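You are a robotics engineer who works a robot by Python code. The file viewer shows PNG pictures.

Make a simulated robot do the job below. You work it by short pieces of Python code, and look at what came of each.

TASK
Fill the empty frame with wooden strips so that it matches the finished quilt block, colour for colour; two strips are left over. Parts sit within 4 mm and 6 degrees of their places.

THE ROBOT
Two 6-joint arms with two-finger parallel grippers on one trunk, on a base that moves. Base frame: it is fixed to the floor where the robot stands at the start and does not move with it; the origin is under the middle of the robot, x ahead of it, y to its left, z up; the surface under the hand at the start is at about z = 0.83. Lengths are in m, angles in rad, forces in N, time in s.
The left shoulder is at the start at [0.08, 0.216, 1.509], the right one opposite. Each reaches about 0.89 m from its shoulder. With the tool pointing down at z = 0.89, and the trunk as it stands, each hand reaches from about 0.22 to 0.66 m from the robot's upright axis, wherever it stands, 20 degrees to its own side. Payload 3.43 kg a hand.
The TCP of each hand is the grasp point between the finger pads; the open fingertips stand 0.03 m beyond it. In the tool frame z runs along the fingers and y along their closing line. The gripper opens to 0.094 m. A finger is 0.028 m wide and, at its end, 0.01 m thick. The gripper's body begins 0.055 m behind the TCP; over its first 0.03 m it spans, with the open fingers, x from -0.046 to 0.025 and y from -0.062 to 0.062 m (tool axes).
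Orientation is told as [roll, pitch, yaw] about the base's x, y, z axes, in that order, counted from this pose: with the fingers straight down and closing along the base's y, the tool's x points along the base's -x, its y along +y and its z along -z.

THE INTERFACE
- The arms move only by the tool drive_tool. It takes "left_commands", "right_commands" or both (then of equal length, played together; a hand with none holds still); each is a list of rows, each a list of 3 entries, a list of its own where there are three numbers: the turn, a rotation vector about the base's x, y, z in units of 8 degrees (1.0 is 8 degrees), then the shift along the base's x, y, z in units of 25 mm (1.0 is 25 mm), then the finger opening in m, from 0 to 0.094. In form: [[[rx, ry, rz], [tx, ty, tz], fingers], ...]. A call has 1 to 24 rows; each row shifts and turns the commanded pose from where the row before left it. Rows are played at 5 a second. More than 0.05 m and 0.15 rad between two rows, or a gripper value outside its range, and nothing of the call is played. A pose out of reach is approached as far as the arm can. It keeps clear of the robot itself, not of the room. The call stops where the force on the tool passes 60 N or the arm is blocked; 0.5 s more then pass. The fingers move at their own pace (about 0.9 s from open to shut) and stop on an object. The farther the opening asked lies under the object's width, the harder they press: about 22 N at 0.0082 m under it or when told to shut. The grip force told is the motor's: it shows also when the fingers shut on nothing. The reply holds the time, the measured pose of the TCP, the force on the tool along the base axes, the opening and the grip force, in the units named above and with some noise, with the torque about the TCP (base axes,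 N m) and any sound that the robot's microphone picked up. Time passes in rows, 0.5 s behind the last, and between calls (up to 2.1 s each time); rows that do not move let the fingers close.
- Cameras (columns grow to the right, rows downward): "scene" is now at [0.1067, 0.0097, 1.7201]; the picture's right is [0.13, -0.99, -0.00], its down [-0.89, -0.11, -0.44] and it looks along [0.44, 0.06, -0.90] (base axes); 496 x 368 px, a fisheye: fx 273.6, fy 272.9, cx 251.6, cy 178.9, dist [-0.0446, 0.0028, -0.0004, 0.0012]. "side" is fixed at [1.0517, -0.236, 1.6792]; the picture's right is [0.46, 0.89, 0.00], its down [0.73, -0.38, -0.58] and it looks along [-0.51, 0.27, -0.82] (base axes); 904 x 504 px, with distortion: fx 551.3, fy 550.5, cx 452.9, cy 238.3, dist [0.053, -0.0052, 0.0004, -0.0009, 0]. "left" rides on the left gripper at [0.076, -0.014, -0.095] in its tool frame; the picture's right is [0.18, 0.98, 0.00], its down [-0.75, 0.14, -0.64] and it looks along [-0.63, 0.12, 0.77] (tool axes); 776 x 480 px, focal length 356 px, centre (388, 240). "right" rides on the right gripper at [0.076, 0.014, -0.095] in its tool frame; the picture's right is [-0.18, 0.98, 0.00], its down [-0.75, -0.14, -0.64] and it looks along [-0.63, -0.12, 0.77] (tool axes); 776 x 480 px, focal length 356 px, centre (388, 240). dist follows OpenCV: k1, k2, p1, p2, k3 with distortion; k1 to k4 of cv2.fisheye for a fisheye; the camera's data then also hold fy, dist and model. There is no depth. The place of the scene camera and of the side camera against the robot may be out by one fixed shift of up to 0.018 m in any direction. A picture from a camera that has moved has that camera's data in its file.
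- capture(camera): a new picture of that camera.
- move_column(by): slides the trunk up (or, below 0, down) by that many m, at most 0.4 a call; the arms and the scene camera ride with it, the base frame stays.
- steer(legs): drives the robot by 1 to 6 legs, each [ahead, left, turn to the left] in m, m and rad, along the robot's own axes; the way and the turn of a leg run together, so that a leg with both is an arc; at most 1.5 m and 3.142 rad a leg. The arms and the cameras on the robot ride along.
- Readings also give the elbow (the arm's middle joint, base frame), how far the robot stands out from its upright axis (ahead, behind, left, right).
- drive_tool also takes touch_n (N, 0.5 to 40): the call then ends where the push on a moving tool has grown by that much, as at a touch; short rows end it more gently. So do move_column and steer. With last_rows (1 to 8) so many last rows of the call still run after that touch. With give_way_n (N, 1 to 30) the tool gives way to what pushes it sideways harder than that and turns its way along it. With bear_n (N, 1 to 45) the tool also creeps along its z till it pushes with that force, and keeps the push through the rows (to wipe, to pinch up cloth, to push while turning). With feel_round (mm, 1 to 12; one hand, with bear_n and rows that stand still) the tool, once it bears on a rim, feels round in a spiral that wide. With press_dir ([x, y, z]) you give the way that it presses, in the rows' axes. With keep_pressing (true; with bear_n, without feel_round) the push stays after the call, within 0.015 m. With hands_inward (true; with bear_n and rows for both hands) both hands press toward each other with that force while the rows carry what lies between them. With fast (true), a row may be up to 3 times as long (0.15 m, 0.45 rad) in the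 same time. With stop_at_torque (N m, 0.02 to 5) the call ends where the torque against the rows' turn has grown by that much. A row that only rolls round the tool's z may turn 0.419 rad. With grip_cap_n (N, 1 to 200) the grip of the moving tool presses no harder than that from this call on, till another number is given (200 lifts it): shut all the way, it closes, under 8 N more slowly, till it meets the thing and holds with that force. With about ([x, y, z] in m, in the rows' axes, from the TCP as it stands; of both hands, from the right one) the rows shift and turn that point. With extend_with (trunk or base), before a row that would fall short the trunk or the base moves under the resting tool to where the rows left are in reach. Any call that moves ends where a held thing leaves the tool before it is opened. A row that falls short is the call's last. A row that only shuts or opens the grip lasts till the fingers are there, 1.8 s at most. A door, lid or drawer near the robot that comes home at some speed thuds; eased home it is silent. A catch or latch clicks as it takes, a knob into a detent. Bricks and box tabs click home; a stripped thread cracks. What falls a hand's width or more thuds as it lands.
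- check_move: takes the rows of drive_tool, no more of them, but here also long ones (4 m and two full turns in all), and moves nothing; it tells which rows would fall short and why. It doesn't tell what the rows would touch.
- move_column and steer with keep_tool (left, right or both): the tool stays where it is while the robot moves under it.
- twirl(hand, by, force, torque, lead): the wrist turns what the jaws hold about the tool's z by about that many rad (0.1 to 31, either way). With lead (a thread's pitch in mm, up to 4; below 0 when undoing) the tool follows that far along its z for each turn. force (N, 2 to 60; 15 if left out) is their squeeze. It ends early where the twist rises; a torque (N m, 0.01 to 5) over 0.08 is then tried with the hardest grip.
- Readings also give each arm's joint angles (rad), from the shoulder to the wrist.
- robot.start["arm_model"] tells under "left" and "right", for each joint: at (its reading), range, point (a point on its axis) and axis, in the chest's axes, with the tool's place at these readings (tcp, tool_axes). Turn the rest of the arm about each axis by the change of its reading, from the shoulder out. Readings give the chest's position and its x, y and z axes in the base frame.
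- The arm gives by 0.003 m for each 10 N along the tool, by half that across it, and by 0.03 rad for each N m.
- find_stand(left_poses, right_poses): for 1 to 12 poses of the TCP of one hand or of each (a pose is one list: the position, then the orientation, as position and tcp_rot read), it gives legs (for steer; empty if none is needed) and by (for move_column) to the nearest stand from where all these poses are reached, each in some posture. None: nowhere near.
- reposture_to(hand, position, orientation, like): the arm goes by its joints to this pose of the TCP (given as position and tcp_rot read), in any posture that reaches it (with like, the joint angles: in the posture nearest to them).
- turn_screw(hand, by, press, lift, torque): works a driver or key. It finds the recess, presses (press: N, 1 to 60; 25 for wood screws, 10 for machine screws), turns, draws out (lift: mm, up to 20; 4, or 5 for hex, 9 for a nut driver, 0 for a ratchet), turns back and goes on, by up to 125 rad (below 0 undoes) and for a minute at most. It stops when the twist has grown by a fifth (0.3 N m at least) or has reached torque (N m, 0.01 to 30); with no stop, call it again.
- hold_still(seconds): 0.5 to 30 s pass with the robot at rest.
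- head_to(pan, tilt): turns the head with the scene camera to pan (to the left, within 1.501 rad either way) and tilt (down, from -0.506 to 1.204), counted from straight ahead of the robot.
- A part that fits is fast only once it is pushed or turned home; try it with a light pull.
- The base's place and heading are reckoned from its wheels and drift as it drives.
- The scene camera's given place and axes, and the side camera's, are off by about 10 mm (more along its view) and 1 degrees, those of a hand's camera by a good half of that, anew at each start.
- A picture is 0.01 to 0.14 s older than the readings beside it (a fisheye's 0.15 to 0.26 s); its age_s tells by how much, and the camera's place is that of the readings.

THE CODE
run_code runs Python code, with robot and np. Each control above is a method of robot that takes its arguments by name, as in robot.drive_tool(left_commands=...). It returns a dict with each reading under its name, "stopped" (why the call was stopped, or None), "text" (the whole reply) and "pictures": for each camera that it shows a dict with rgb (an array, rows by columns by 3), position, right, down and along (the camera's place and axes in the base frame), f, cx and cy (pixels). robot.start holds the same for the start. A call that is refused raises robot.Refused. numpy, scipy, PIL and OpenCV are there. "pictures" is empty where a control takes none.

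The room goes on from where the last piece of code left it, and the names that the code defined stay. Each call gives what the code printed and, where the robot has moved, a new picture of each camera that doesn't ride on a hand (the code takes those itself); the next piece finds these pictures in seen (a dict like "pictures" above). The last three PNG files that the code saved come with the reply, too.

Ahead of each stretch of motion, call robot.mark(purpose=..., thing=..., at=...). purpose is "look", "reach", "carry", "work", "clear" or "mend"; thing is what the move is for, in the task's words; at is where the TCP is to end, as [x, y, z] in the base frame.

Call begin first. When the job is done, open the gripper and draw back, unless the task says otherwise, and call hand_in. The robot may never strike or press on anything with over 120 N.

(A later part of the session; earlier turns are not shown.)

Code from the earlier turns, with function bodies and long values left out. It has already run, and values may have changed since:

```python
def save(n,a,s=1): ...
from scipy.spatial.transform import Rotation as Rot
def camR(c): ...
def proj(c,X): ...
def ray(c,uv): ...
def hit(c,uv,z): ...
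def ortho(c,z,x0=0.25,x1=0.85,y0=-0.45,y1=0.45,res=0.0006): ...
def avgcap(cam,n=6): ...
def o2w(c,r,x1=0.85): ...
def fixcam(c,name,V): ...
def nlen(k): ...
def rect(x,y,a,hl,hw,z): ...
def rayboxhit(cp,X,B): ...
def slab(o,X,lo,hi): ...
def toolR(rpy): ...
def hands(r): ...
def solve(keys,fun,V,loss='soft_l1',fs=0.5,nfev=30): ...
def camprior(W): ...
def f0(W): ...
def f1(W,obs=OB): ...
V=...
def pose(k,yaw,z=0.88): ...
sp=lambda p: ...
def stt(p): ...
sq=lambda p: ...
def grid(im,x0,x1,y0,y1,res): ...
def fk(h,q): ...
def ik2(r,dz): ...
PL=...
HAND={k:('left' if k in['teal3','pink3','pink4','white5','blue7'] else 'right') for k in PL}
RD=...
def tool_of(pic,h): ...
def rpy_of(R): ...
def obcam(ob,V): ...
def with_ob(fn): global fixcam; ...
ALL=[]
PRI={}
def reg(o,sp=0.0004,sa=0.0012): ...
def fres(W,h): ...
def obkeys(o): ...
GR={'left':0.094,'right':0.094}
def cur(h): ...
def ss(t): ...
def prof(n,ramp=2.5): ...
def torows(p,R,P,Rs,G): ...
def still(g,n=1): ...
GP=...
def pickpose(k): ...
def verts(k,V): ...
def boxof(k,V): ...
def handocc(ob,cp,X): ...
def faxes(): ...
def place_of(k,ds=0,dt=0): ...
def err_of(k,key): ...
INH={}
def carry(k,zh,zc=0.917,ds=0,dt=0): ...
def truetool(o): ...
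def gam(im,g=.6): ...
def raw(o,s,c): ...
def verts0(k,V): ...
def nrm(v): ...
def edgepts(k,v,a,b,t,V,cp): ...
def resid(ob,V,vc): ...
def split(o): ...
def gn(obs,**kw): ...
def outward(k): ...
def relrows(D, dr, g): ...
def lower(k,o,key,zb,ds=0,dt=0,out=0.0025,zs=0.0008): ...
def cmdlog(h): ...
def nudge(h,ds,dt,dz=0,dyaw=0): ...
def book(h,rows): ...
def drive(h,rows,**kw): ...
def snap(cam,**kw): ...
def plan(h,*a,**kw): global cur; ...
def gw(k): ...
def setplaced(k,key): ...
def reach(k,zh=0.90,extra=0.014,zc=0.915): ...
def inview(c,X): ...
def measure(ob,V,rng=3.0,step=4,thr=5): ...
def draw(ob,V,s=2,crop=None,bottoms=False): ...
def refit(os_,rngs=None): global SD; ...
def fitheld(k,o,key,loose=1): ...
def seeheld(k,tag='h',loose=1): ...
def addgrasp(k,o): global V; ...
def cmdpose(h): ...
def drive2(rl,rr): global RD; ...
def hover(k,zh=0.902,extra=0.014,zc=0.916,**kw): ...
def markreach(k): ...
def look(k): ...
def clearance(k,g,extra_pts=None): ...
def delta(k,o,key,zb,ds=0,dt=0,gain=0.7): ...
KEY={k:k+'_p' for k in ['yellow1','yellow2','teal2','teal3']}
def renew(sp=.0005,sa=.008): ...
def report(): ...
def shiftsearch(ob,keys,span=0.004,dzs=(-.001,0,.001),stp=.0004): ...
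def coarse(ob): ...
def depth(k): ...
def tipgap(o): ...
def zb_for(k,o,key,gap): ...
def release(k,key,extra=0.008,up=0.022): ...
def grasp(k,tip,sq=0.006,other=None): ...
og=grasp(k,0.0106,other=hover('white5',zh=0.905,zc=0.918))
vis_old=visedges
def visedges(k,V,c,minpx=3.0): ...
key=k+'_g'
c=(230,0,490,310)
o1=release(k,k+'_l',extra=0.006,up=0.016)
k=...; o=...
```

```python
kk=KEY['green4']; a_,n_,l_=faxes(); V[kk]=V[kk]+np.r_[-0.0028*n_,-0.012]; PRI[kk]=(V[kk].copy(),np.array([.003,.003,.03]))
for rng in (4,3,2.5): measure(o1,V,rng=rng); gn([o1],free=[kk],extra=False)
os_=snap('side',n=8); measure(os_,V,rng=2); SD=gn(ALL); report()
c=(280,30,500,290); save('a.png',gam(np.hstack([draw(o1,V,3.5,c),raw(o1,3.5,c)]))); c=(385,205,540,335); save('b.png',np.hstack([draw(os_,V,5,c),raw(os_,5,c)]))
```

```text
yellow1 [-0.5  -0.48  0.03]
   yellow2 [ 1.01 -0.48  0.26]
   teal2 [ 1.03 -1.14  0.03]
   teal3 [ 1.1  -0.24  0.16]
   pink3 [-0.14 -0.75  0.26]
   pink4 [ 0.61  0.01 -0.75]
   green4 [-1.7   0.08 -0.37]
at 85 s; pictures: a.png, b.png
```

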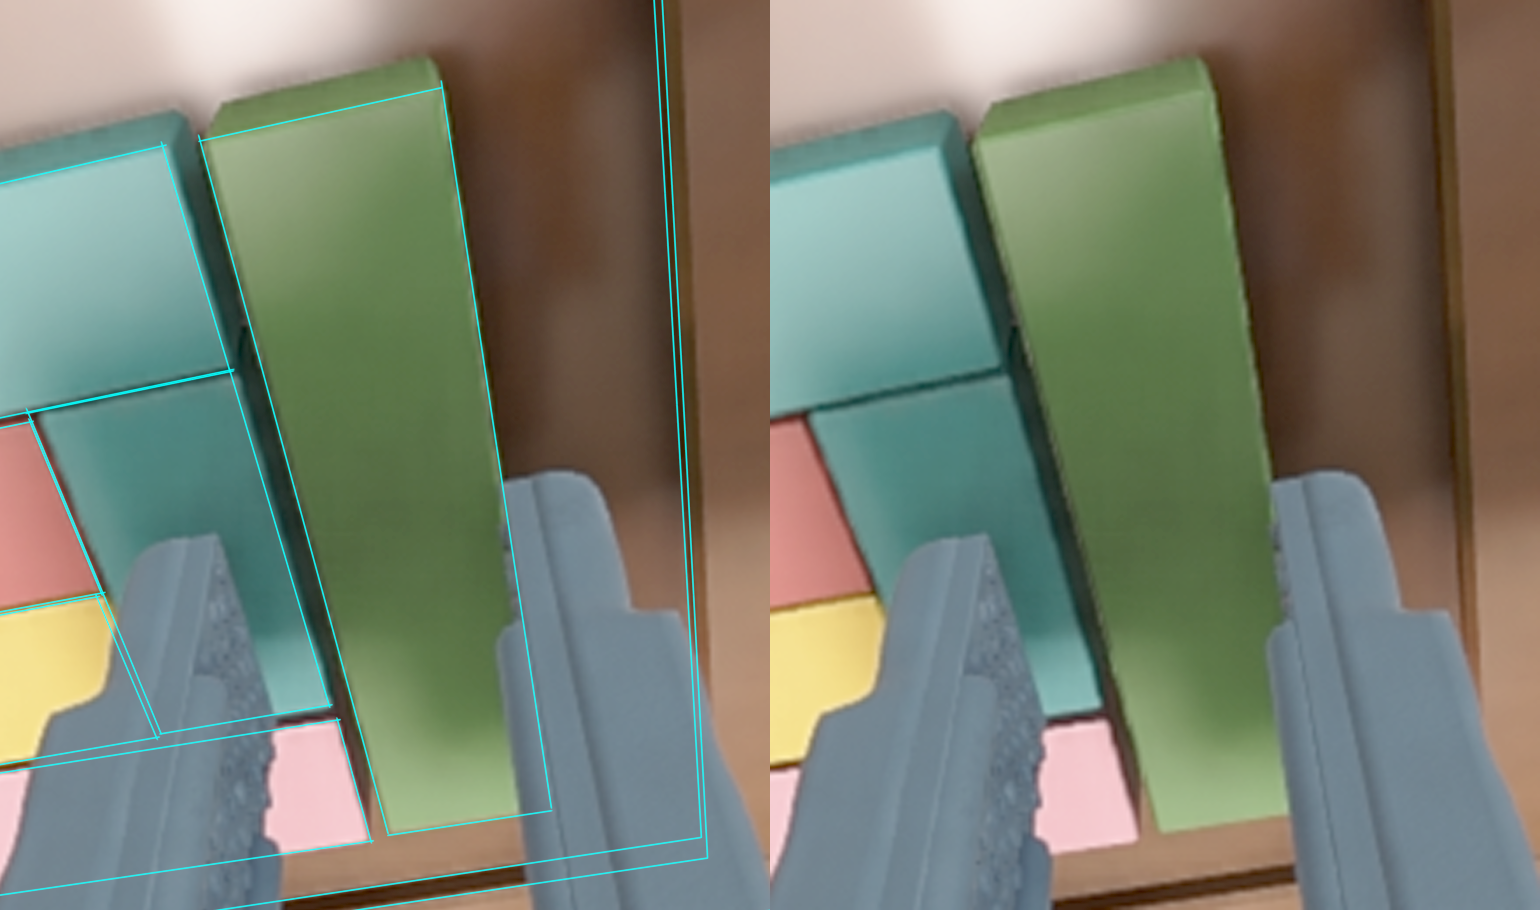

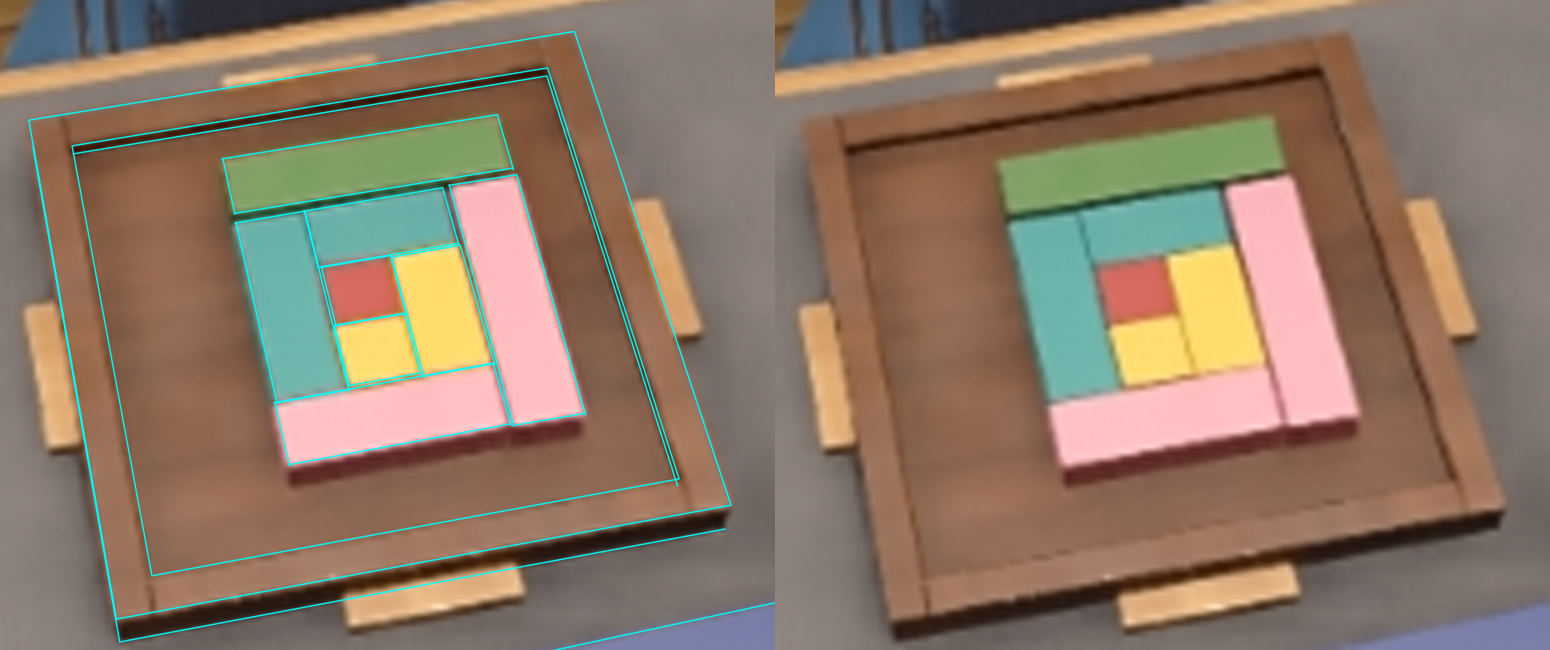

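```python
def carry(k,zh,zc=0.917,ds=0,dt=0,other=None):
    h=HAND[k]; xy,an=place_of(k,ds,dt); ya=faxes()[0]+GP[k][2]; t=xy+GP[k][3]*np.array([np.cos(ya),np.sin(ya)])
    robot.mark(purpose='carry',thing=k[:-1]+' strip',at=[*map(float,place_of(k)[0]),0.898])
    rows=plan(h,[*t,zh],ya,zc=zc,nlift=2)
    if other is None:
        ck=robot.check_move(**{h+'_commands':rows})['text']; assert 'every row' in ck, ck
        drive(h,rows)
    else: drive2(*((other,rows) if h=='right' else (rows,other)))
k='green5'; og=grasp(k,0.0108); c=(280,0,490,330); save('a.png',gam(np.hstack([draw(og,V,3,c),raw(og,3,c)])))
carry(k,0.915,zc=0.921,dt=-0.003); o=seeheld(k); save('b.png',draw(o,V,2)); report()
```

```text
right 5 stop: None | p [ 0.43   -0.174   0.8844] rpy [0.0056 0.0095 1.3599] | read [0.431, -0.1728, 0.884] F [0.6, -0.2, 1.5] w 0.0248 gf 13.4 chest z 1.3935 t 87.1
med [np.float64(0.1)] dpose [array([ 0.0003,  0.0004, -0.0004, -0.    , -0.0001,  0.0003])] zm [0.8421] H [0.0157 0.0015] u [0.026  0.0002] fr [0.0911 0.1052 0.0103 0.0167 0.0014]
in hand (array([-0.0004,  0.    ,  0.034 ]), np.float64(0.008662286945312347)) depth 0.004007169424450289 moved [ 0.0006 -0.0001  0.005 ] tool err [ 0.0007 -0.0003  0.0009] [ 0.0055  0.0095 -0.0033]
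right 16 stop: None | p [ 0.5519 -0.0419  0.9133] rpy [-0.0046 -0.0051 -0.264 ] | read [0.552, -0.041, 0.9136] F [-0.5, -0.1, -0.1] w 0.0248 gf 13.1 chest z 1.3924 t 90.8
med [np.float64(0.17)] dpose [array([-0.0007,  0.0011,  0.0002, -0.0017,  0.001 ,  0.0005])] zm [0.8422] H [0.0156 0.0015] u [0.026  0.0002] fr [0.0911 0.1052 0.0103 0.0167 0.0014]
held, as gripped: err [ 0.0485 -2.252   0.8617] over floor 19.14 tilt [-0.0121 -0.014 ]
held, as seen:    err [ 0.0234 -2.4982  0.5263] over floor 19.28 tilt [-0.0115 -0.0142]
   yellow1 [-0.43 -0.46 -0.  ]
   yellow2 [ 0.99 -0.52  0.02]
   teal2 [ 0.74 -0.64 -0.69]
   teal3 [ 1.04 -0.2   0.11]
   pink3 [-0.13 -0.74  0.26]
   pink4 [ 0.71  0.18 -0.72]
   green4 [-1.62  0.07 -0.52]
at 91 s; pictures: scene, side, a.png, b.png
```

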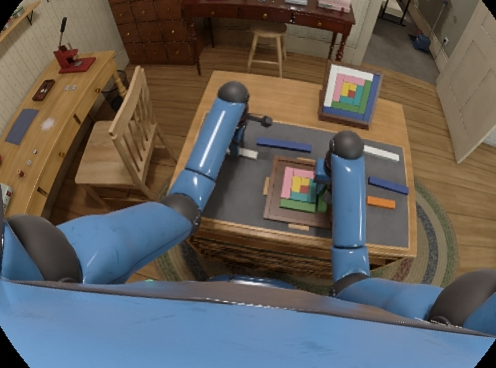

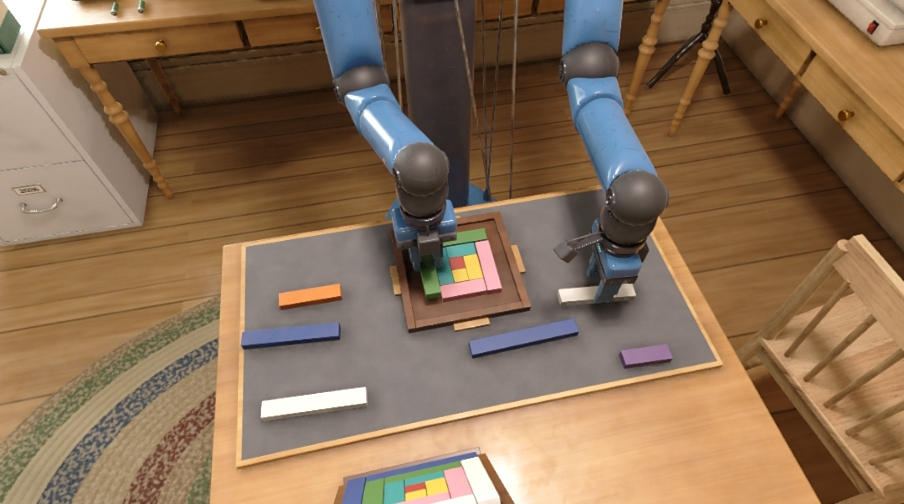

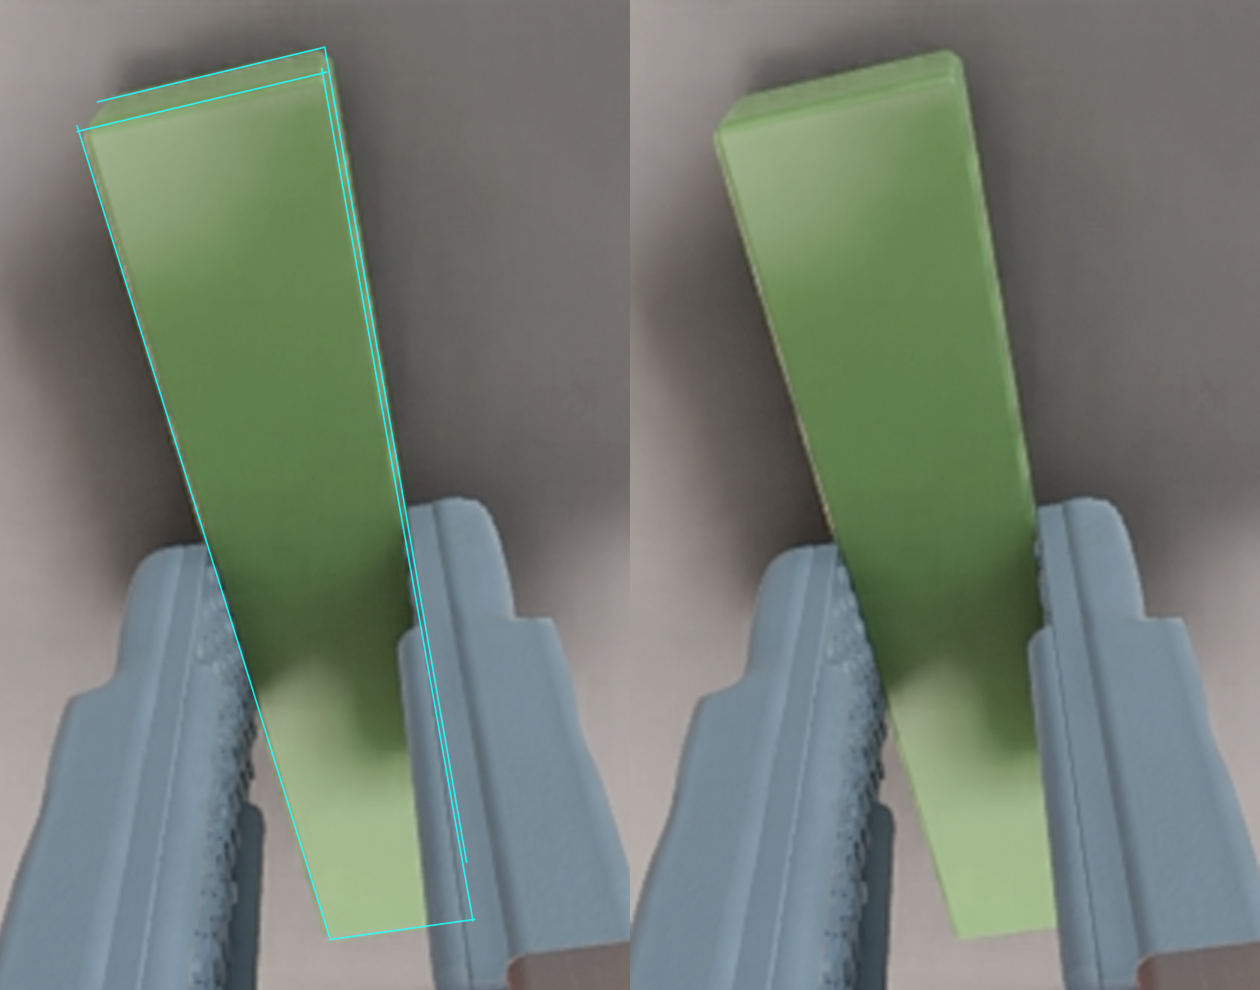

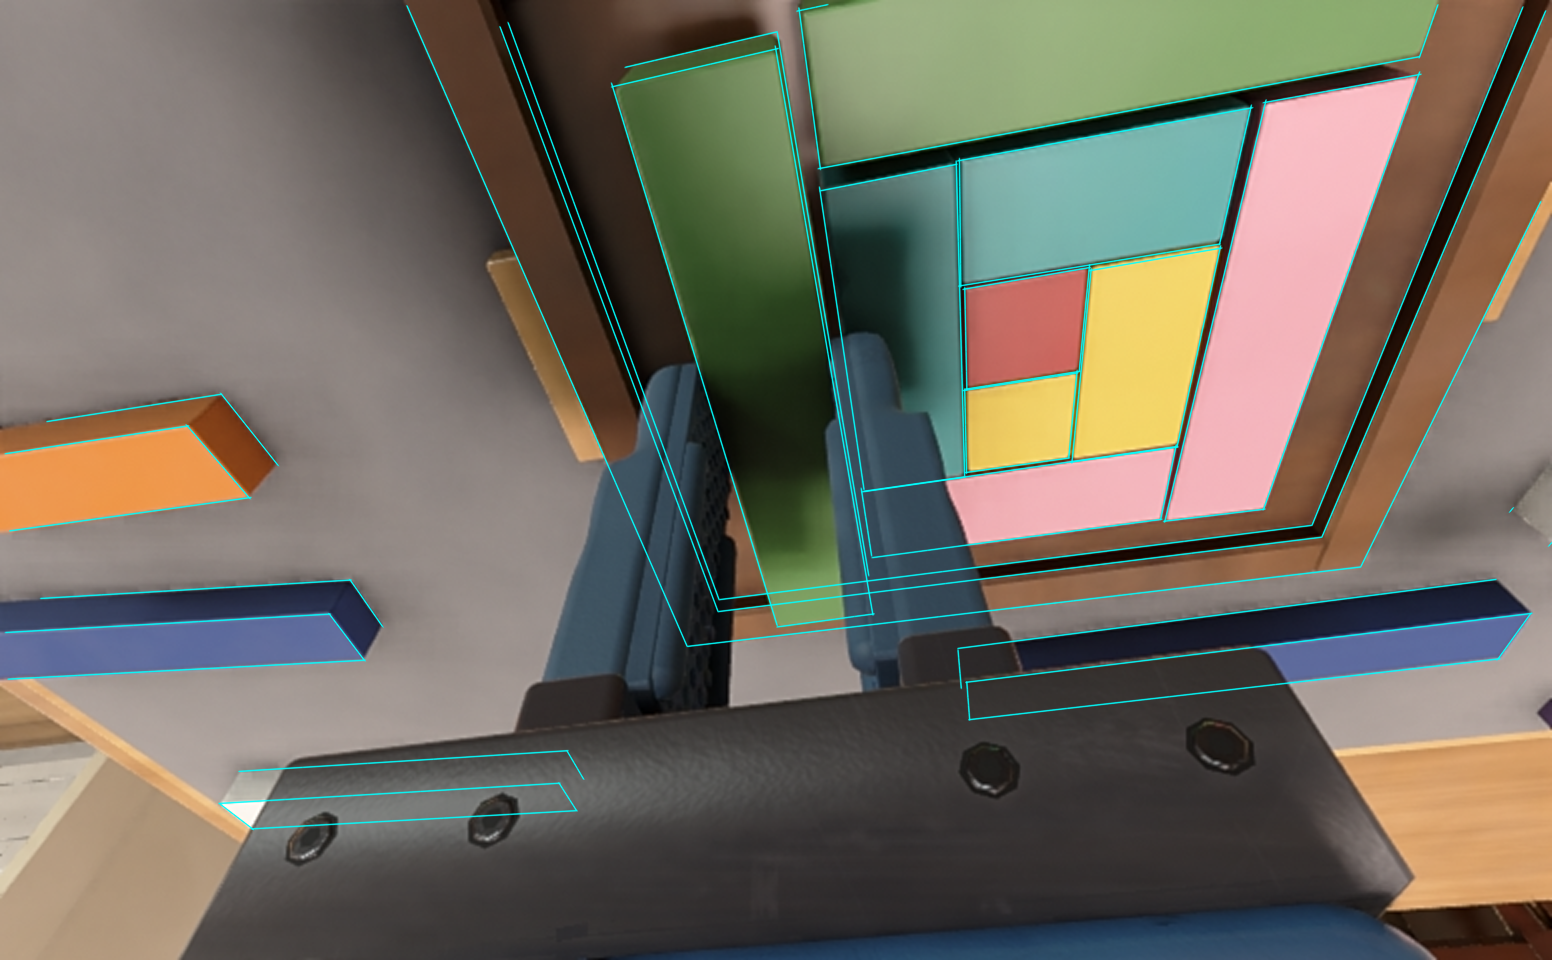

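```python
def delta(k,o,key,zb,ds=0,dt=0,gain=0.6):
    xy,an=place_of(k,ds,dt); p,R=truetool(o); ty=rpy_of(R)[2]-faxes()[0]-GP[k][2]; dyaw=-(np.radians(err_of(k,key)[2])+ty)/2
    dr=np.cross(R@(INH[k][2][:,2]*[1,0,1]),[0,0,1.])*gain+[0,0,dyaw]
    c=V[key][[0,1,3]]; c2=p+Rot.from_rotvec(dr).apply(c-p)
    return np.r_[xy,V['zm'][0]+V['fr'][2]+V['H'][0]/2+zb]-c2,dr
def lower(k,o,key,zb,ds=0,dt=0,out=0.0025,zs=0.0008,back=0):
    h=HAND[k]; d,dr=delta(k,o,key,zb,ds,dt); u_=np.r_[outward(k),0]; w=u_*out; xy=d*[1,1,0]; z=np.array([0,0,1.])
    D=[(xy+w)*.7+z*d[2]*.2,xy+w+z*d[2]*.55,xy+w*.9+z*(d[2]+zs+.001),d+w*.35+z*zs]+([d+z*zs*.7,d+z*zs*.5,d+u_*back] if back else [d])
    drive(h,relrows(D,dr,GR[h])+still(GR[h],2))
lower(k,o,k+'_h',zb_for(k,o,k+'_h',0.0),ds=0.0001,dt=0.0011,out=0.0042,back=0.0014)
renew(); o=seeheld(k,'l'); o['contact']=True; print('tip gap',tipgap(o)); c=(270,0,530,330); save('a.png',gam(np.hstack([draw(o,V,3,c),raw(o,3,c)]))); report()
```

```text
right 9 stop: None | p [ 0.5526 -0.0388  0.8986] rpy [ 0.0025  0.0062 -0.2734] | read [0.5534, -0.0394, 0.8981] F [1.2, -0.2, 0.2] w 0.0248 gf 13.3 chest z 1.3924 t 92.7
med [np.float64(0.16)] dpose [array([-0.0005, -0.0003,  0.    , -0.002 , -0.0009,  0.001 ])] zm [0.8422] H [0.0157 0.0015] u [0.026  0.0002] fr [0.0911 0.1052 0.0103 0.0168 0.0014]
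held, as gripped: err [ 0.3604 -0.0509  0.3468] over floor 4.45 tilt [-0.0046 -0.0047]
held, as seen:    err [ 0.3604 -0.2482  0.1162] over floor 4.70 tilt [-0.0051 -0.0086]
tip gap 0.3843072838099412
   yellow1 [-0.4  -0.37  0.04]
   yellow2 [ 0.67 -0.49 -0.04]
   teal2 [ 0.55 -0.14 -1.02]
   teal3 [0.72 0.14 0.18]
   pink3 [-0.08 -0.03  0.17]
   pink4 [ 0.73  0.23 -0.66]
   green4 [-1.62  0.03 -0.4 ]
at 93 s; pictures: scene, side, a.png
```

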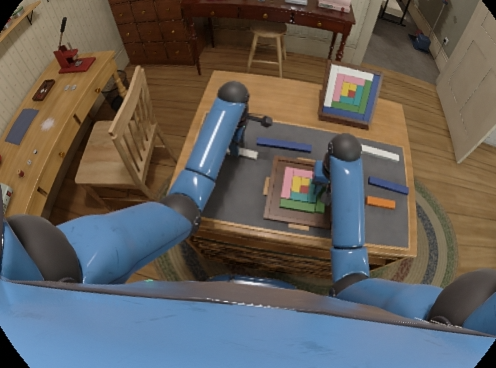

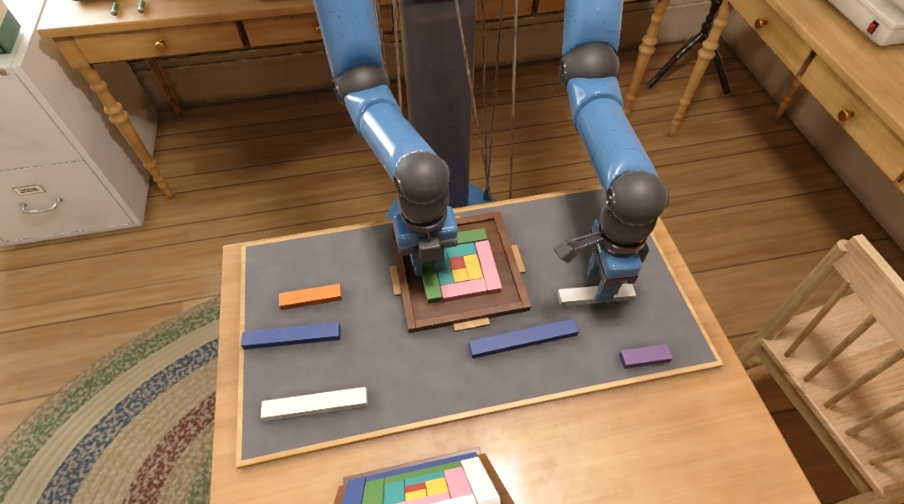

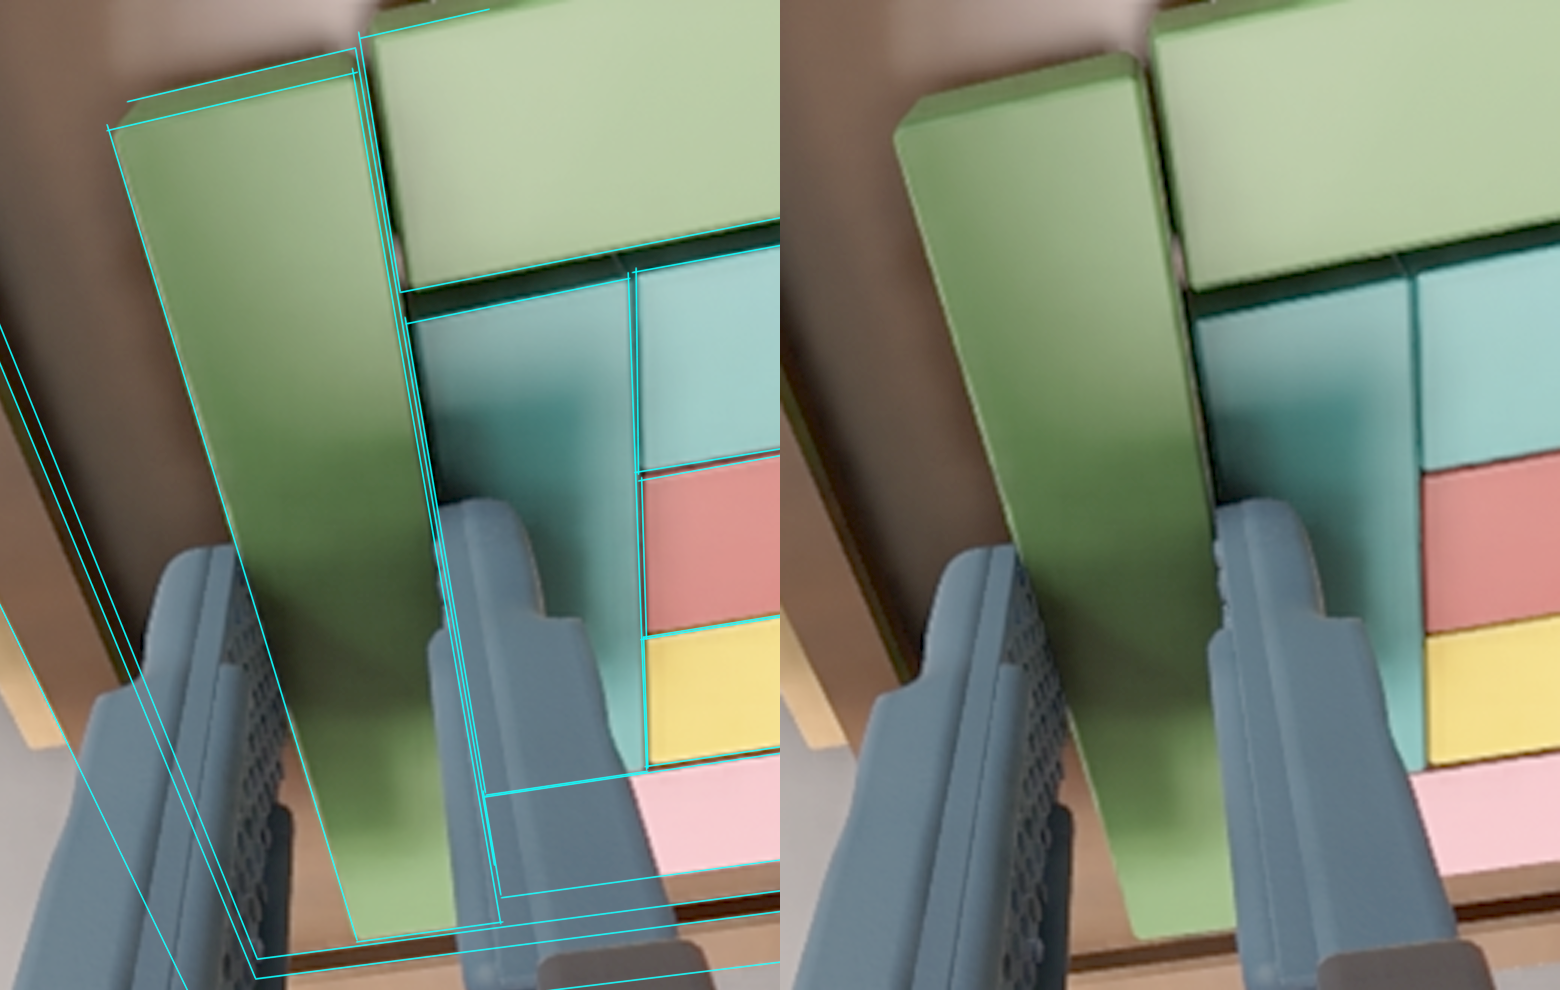

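```python
def depthstats(): pass
o1=release(k,k+'_l',extra=0.006,up=0.016); save('a.png',draw(o1,V,2))
k='white5'; o=look(k); save('b.png',draw(o,V,2))
```

```text
right 4 stop: None | p [ 0.5526 -0.0401  0.9148] rpy [ 0.0013  0.0058 -0.2726] | read [0.553, -0.0401, 0.9149] F [-0.1, -0.5, 0.4] w 0.0308 gf 0.0 chest z 1.3924 t 94.3
med [np.float64(0.16)] dpose [array([-0.    ,  0.0004, -0.0005, -0.0004, -0.0004,  0.0003])] zm [0.8422] H [0.0156 0.0015] u [0.026  0.0002] fr [0.0911 0.1052 0.0103 0.0167 0.0014]
   yellow1 [-0.3  -0.36  0.04]
   yellow2 [ 0.91 -0.5  -0.08]
   teal2 [ 0.53 -0.14 -1.12]
   teal3 [ 0.67  0.51 -0.11]
   pink3 [-0.03  0.    0.11]
   pink4 [ 0.72  0.28 -0.67]
   green4 [-1.62  0.87 -0.43]
   green5 [-0.02 -0.46 -0.4 ]
med [np.float64(0.29)] dpose [array([-0.0015,  0.0002,  0.0004,  0.0001,  0.0007, -0.0013])] zm [0.8421] H [0.0156 0.0015] u [0.026  0.0002] fr [0.0911 0.1052 0.0103 0.0168 0.0014]
pick shift [0.0001 0.    ] -0.00026687162823124666 tool [-0.0004  0.0002  0.905 ] [ 0.004   0.0005 -0.0025]
at 94 s; pictures: scene, side, a.png, b.png
```

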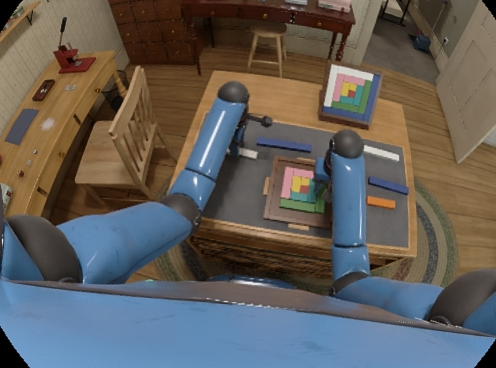

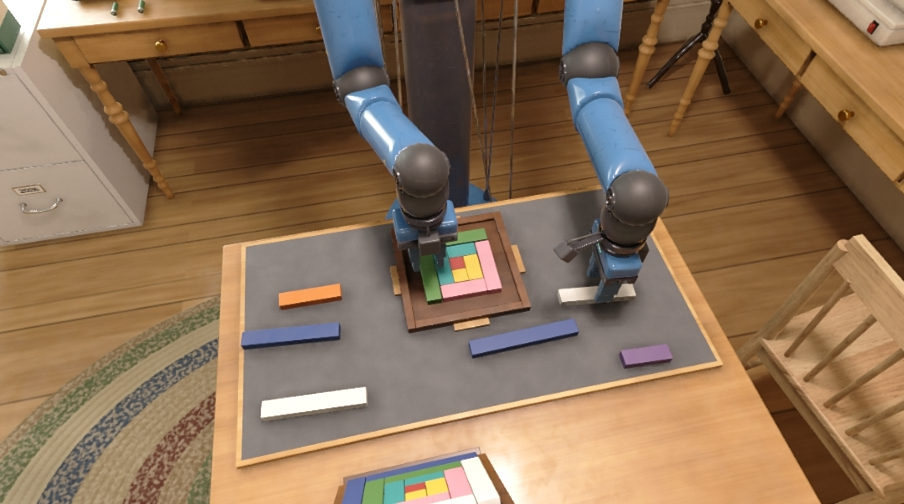

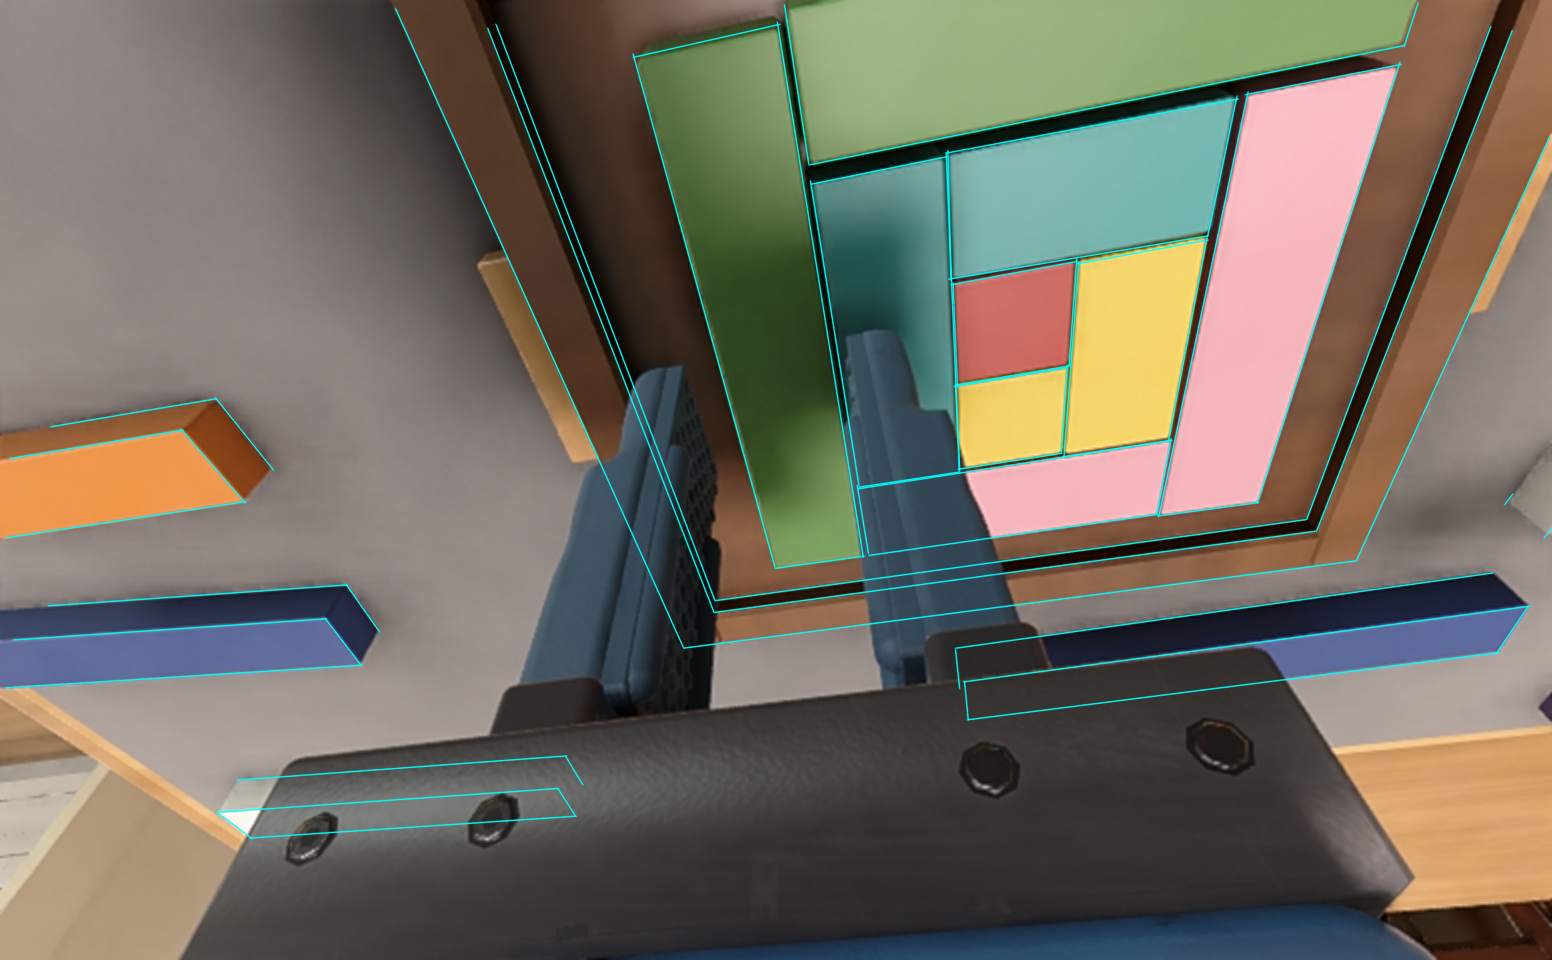

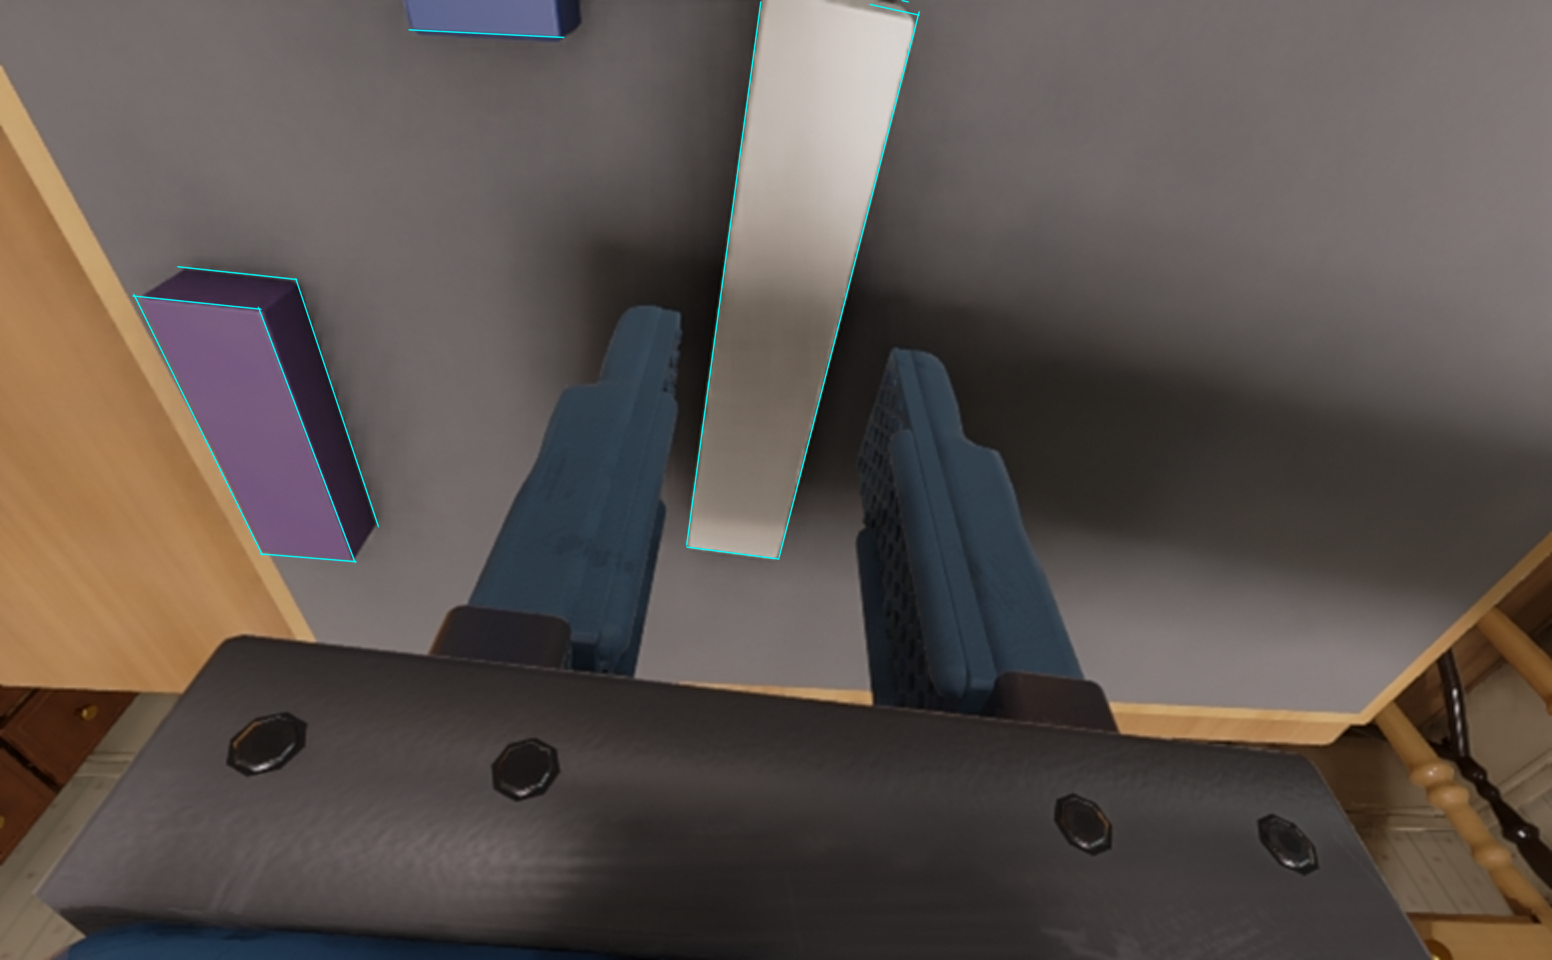

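```python
markreach(k); og=grasp(k,0.0112,other=hover('white6',zh=0.905,zc=0.918)); c=(290,0,500,330); save('a.png',gam(np.hstack([draw(og,V,3,c),raw(og,3,c)])))
carry(k,0.916,zc=0.923,ds=0.003); o=seeheld(k); save('b.png',draw(o,V,2)); report()
```

```text
both 13 stop None [([0.7255, 0.1991, 0.8836], [0.2, 0.5, 1.2], 0.0248), ([0.6858, -0.2951, 0.9062], [-0.7, -0.1, 0.0], 0.039)] [0.1494, 0.2155, 1.3924] 97.4
med [np.float64(0.19)] dpose [array([ 0.0002, -0.0005, -0.0004, -0.0016,  0.0005, -0.0024])] zm [0.8421] H [0.0156 0.0015] u [0.026  0.0002] fr [0.0911 0.1052 0.0103 0.0167 0.0014]
in hand (array([-0.0004, -0.0001,  0.0337]), np.float64(-0.002406529249218803)) depth 0.004387499086736791 moved [0.0002 0.0001 0.0036] tool err [-0.0001 -0.0002  0.0001] [-0.0002 -0.0006  0.0063]
left 10 stop: None | p [ 0.6442 -0.0114  0.917 ] rpy [0.0007 0.0005 1.2987] | read [0.6444, -0.0105, 0.9167] F [-0.8, 0.4, -0.3] w 0.0248 gf 13.0 chest z 1.3924 t 99.8
med [np.float64(0.2)] dpose [array([-0.0005,  0.0001,  0.0003,  0.0014, -0.0009, -0.0021])] zm [0.8421] H [0.0156 0.0015] u [0.026  0.0002] fr [0.0911 0.1052 0.0103 0.0167 0.0014]
held, as gripped: err [ 2.9645 -0.2435 -0.428 ] over floor 23.49 tilt [ 0.0004 -0.0004]
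held, as seen:    err [ 3.0178 -0.1457 -0.4428] over floor 23.59 tilt [0.0015 0.0013]
   yellow1 [-0.28 -0.37  0.01]
   yellow2 [ 0.58 -0.54 -0.1 ]
   teal2 [ 0.46 -0.23 -0.87]
   teal3 [ 0.59  0.35 -0.15]
   pink3 [0.14 0.05 0.19]
   pink4 [ 0.8   0.28 -0.67]
   green4 [-1.6   0.69 -0.45]
   green5 [ 0.14 -0.73 -0.52]
at 100 s; pictures: scene, side, a.png, b.png
```

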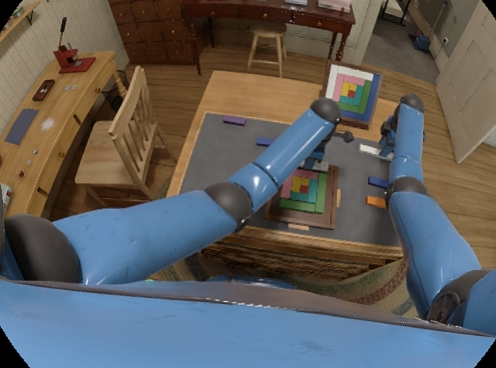

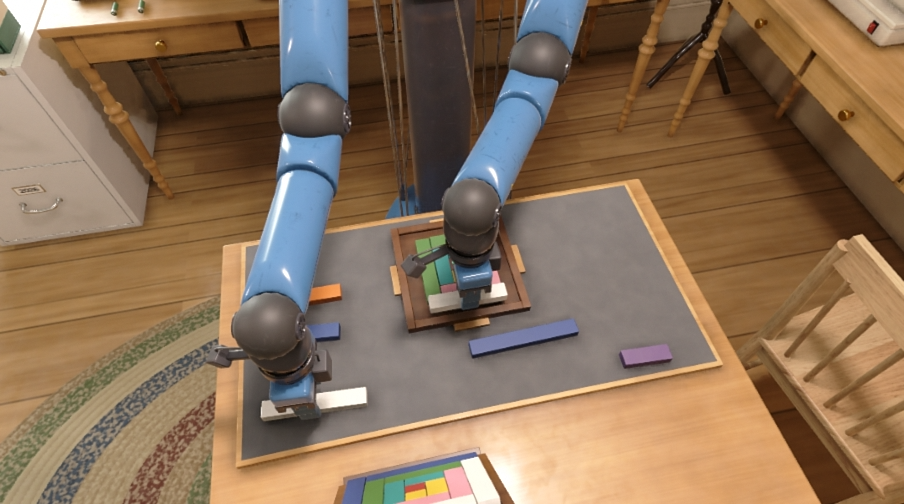

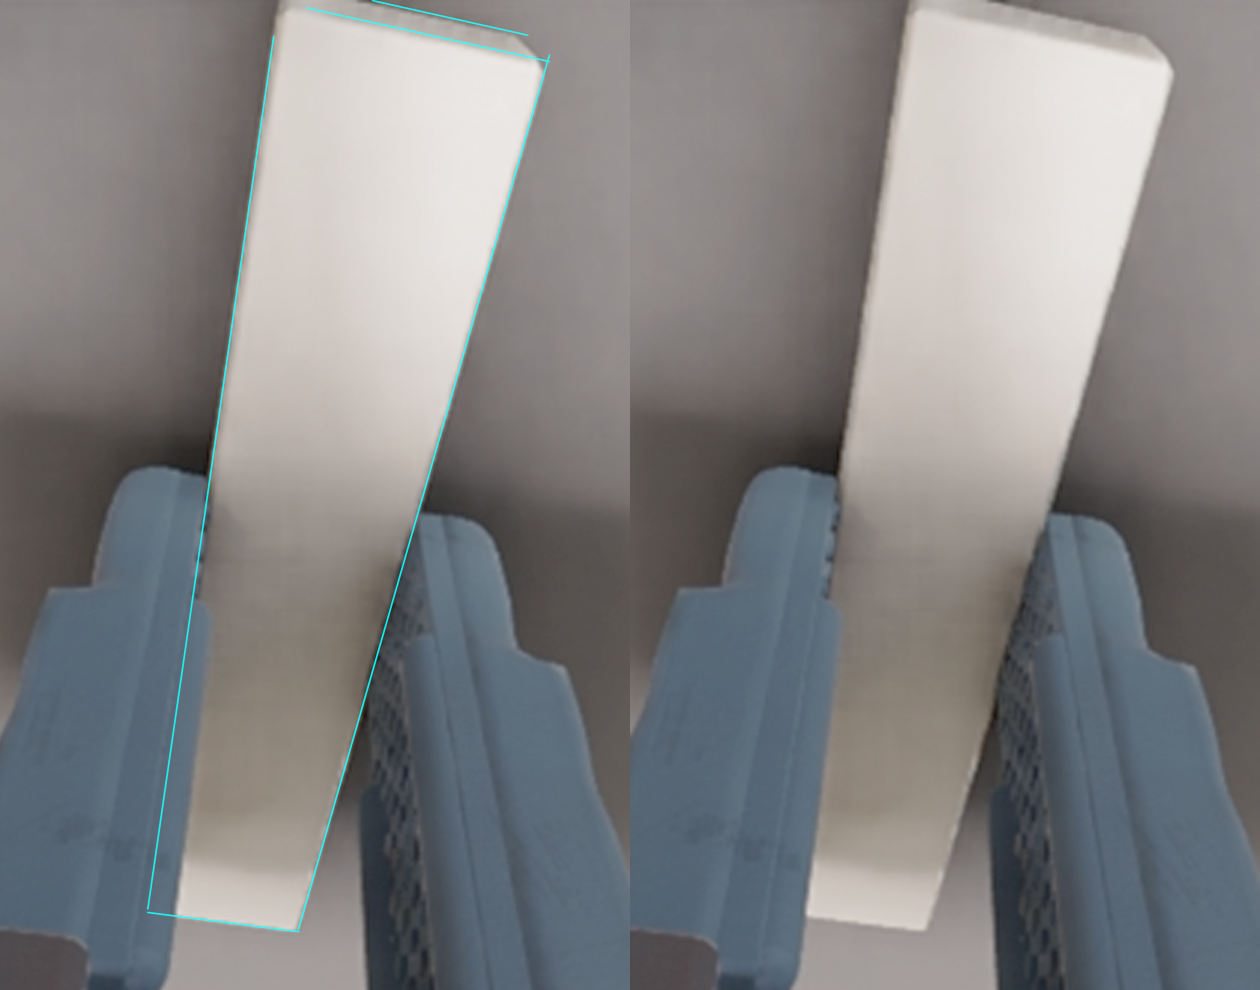

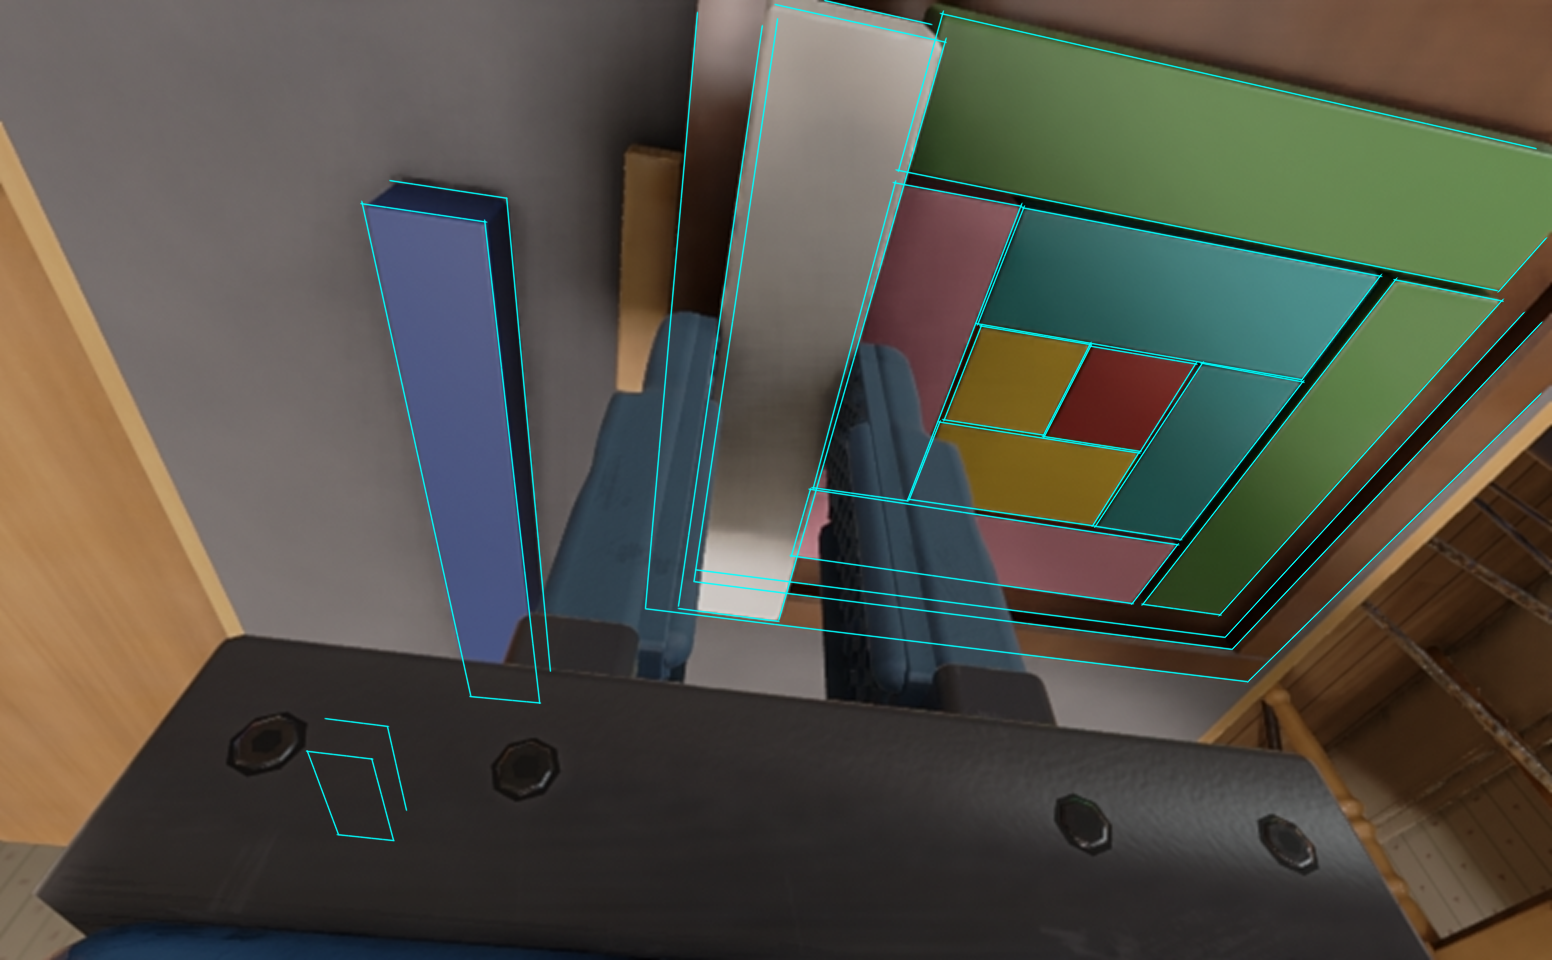

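```python
def insert(k,o,key,along=0,out=0.003,push=0.0018,end=-0.0004,gap=0.0):
    h=HAND[k]; zb=zb_for(k,o,key,gap); hz=PL[k][2]; d,dr=delta(k,o,key,zb,0 if hz else along,along if hz else 0)
    u_=np.r_[outward(k),0]; xy=d*[1,1,0]; Z=lambda b:np.array([0,0,d[2]+b-zb])
    D=[(xy+u_*out)*.7+Z(.009)*.25,xy+u_*out+Z(.009)*.7,xy+u_*out*.8+Z(.0095),xy+Z(.009),xy-u_*push+Z(.0085),xy-u_*push+Z(.008),xy+u_*(end-.0003)+Z(.006),d+u_*end]
    drive(h,relrows(D,dr,GR[h])+still(GR[h],2))
insert(k,o,k+'_h',along=0.0)
renew(); o=seeheld(k,'l'); o['contact']=True; print('tip gap',tipgap(o),RD['left_ft_torque']); c=(280,0,540,330); save('a.png',gam(np.hstack([draw(o,V,3,c),raw(o,3,c)]))); report()
```

```text
left 10 stop: None | p [ 0.6418 -0.0103  0.8983] rpy [ 0.0021 -0.0009  1.3062] | read [0.6409, -0.0095, 0.898] F [0.1, 0.6, 2.3] w 0.0248 gf 13.1 chest z 1.3924 t 101.9
med [np.float64(0.19)] dpose [array([-0.0016,  0.0001,  0.0001,  0.0006,  0.0001, -0.0009])] zm [0.8421] H [0.0156 0.0015] u [0.026  0.0002] fr [0.0911 0.1052 0.0103 0.0167 0.0014]
held, as gripped: err [-0.9702 -0.1376  0.0657] over floor 4.51 tilt [ 0.0026 -0.0008]
held, as seen:    err [-0.8583  0.0549 -0.024 ] over floor 4.59 tilt [ 0.0036 -0.0007]
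tip gap 0.20739047045362224 [0.03, 0.06, -0.01]
   yellow1 [-0.03 -0.51  0.1 ]
   yellow2 [-0.15 -0.8  -0.06]
   teal2 [ 0.23 -0.64 -0.48]
   teal3 [ 0.03 -0.07  0.39]
   pink3 [-0.43  0.04  0.21]
   pink4 [-0.47  0.01 -0.44]
   green4 [-1.34  0.33 -0.5 ]
   green5 [-0.02 -1.11 -0.51]
at 102 s; pictures: scene, side, a.png
```

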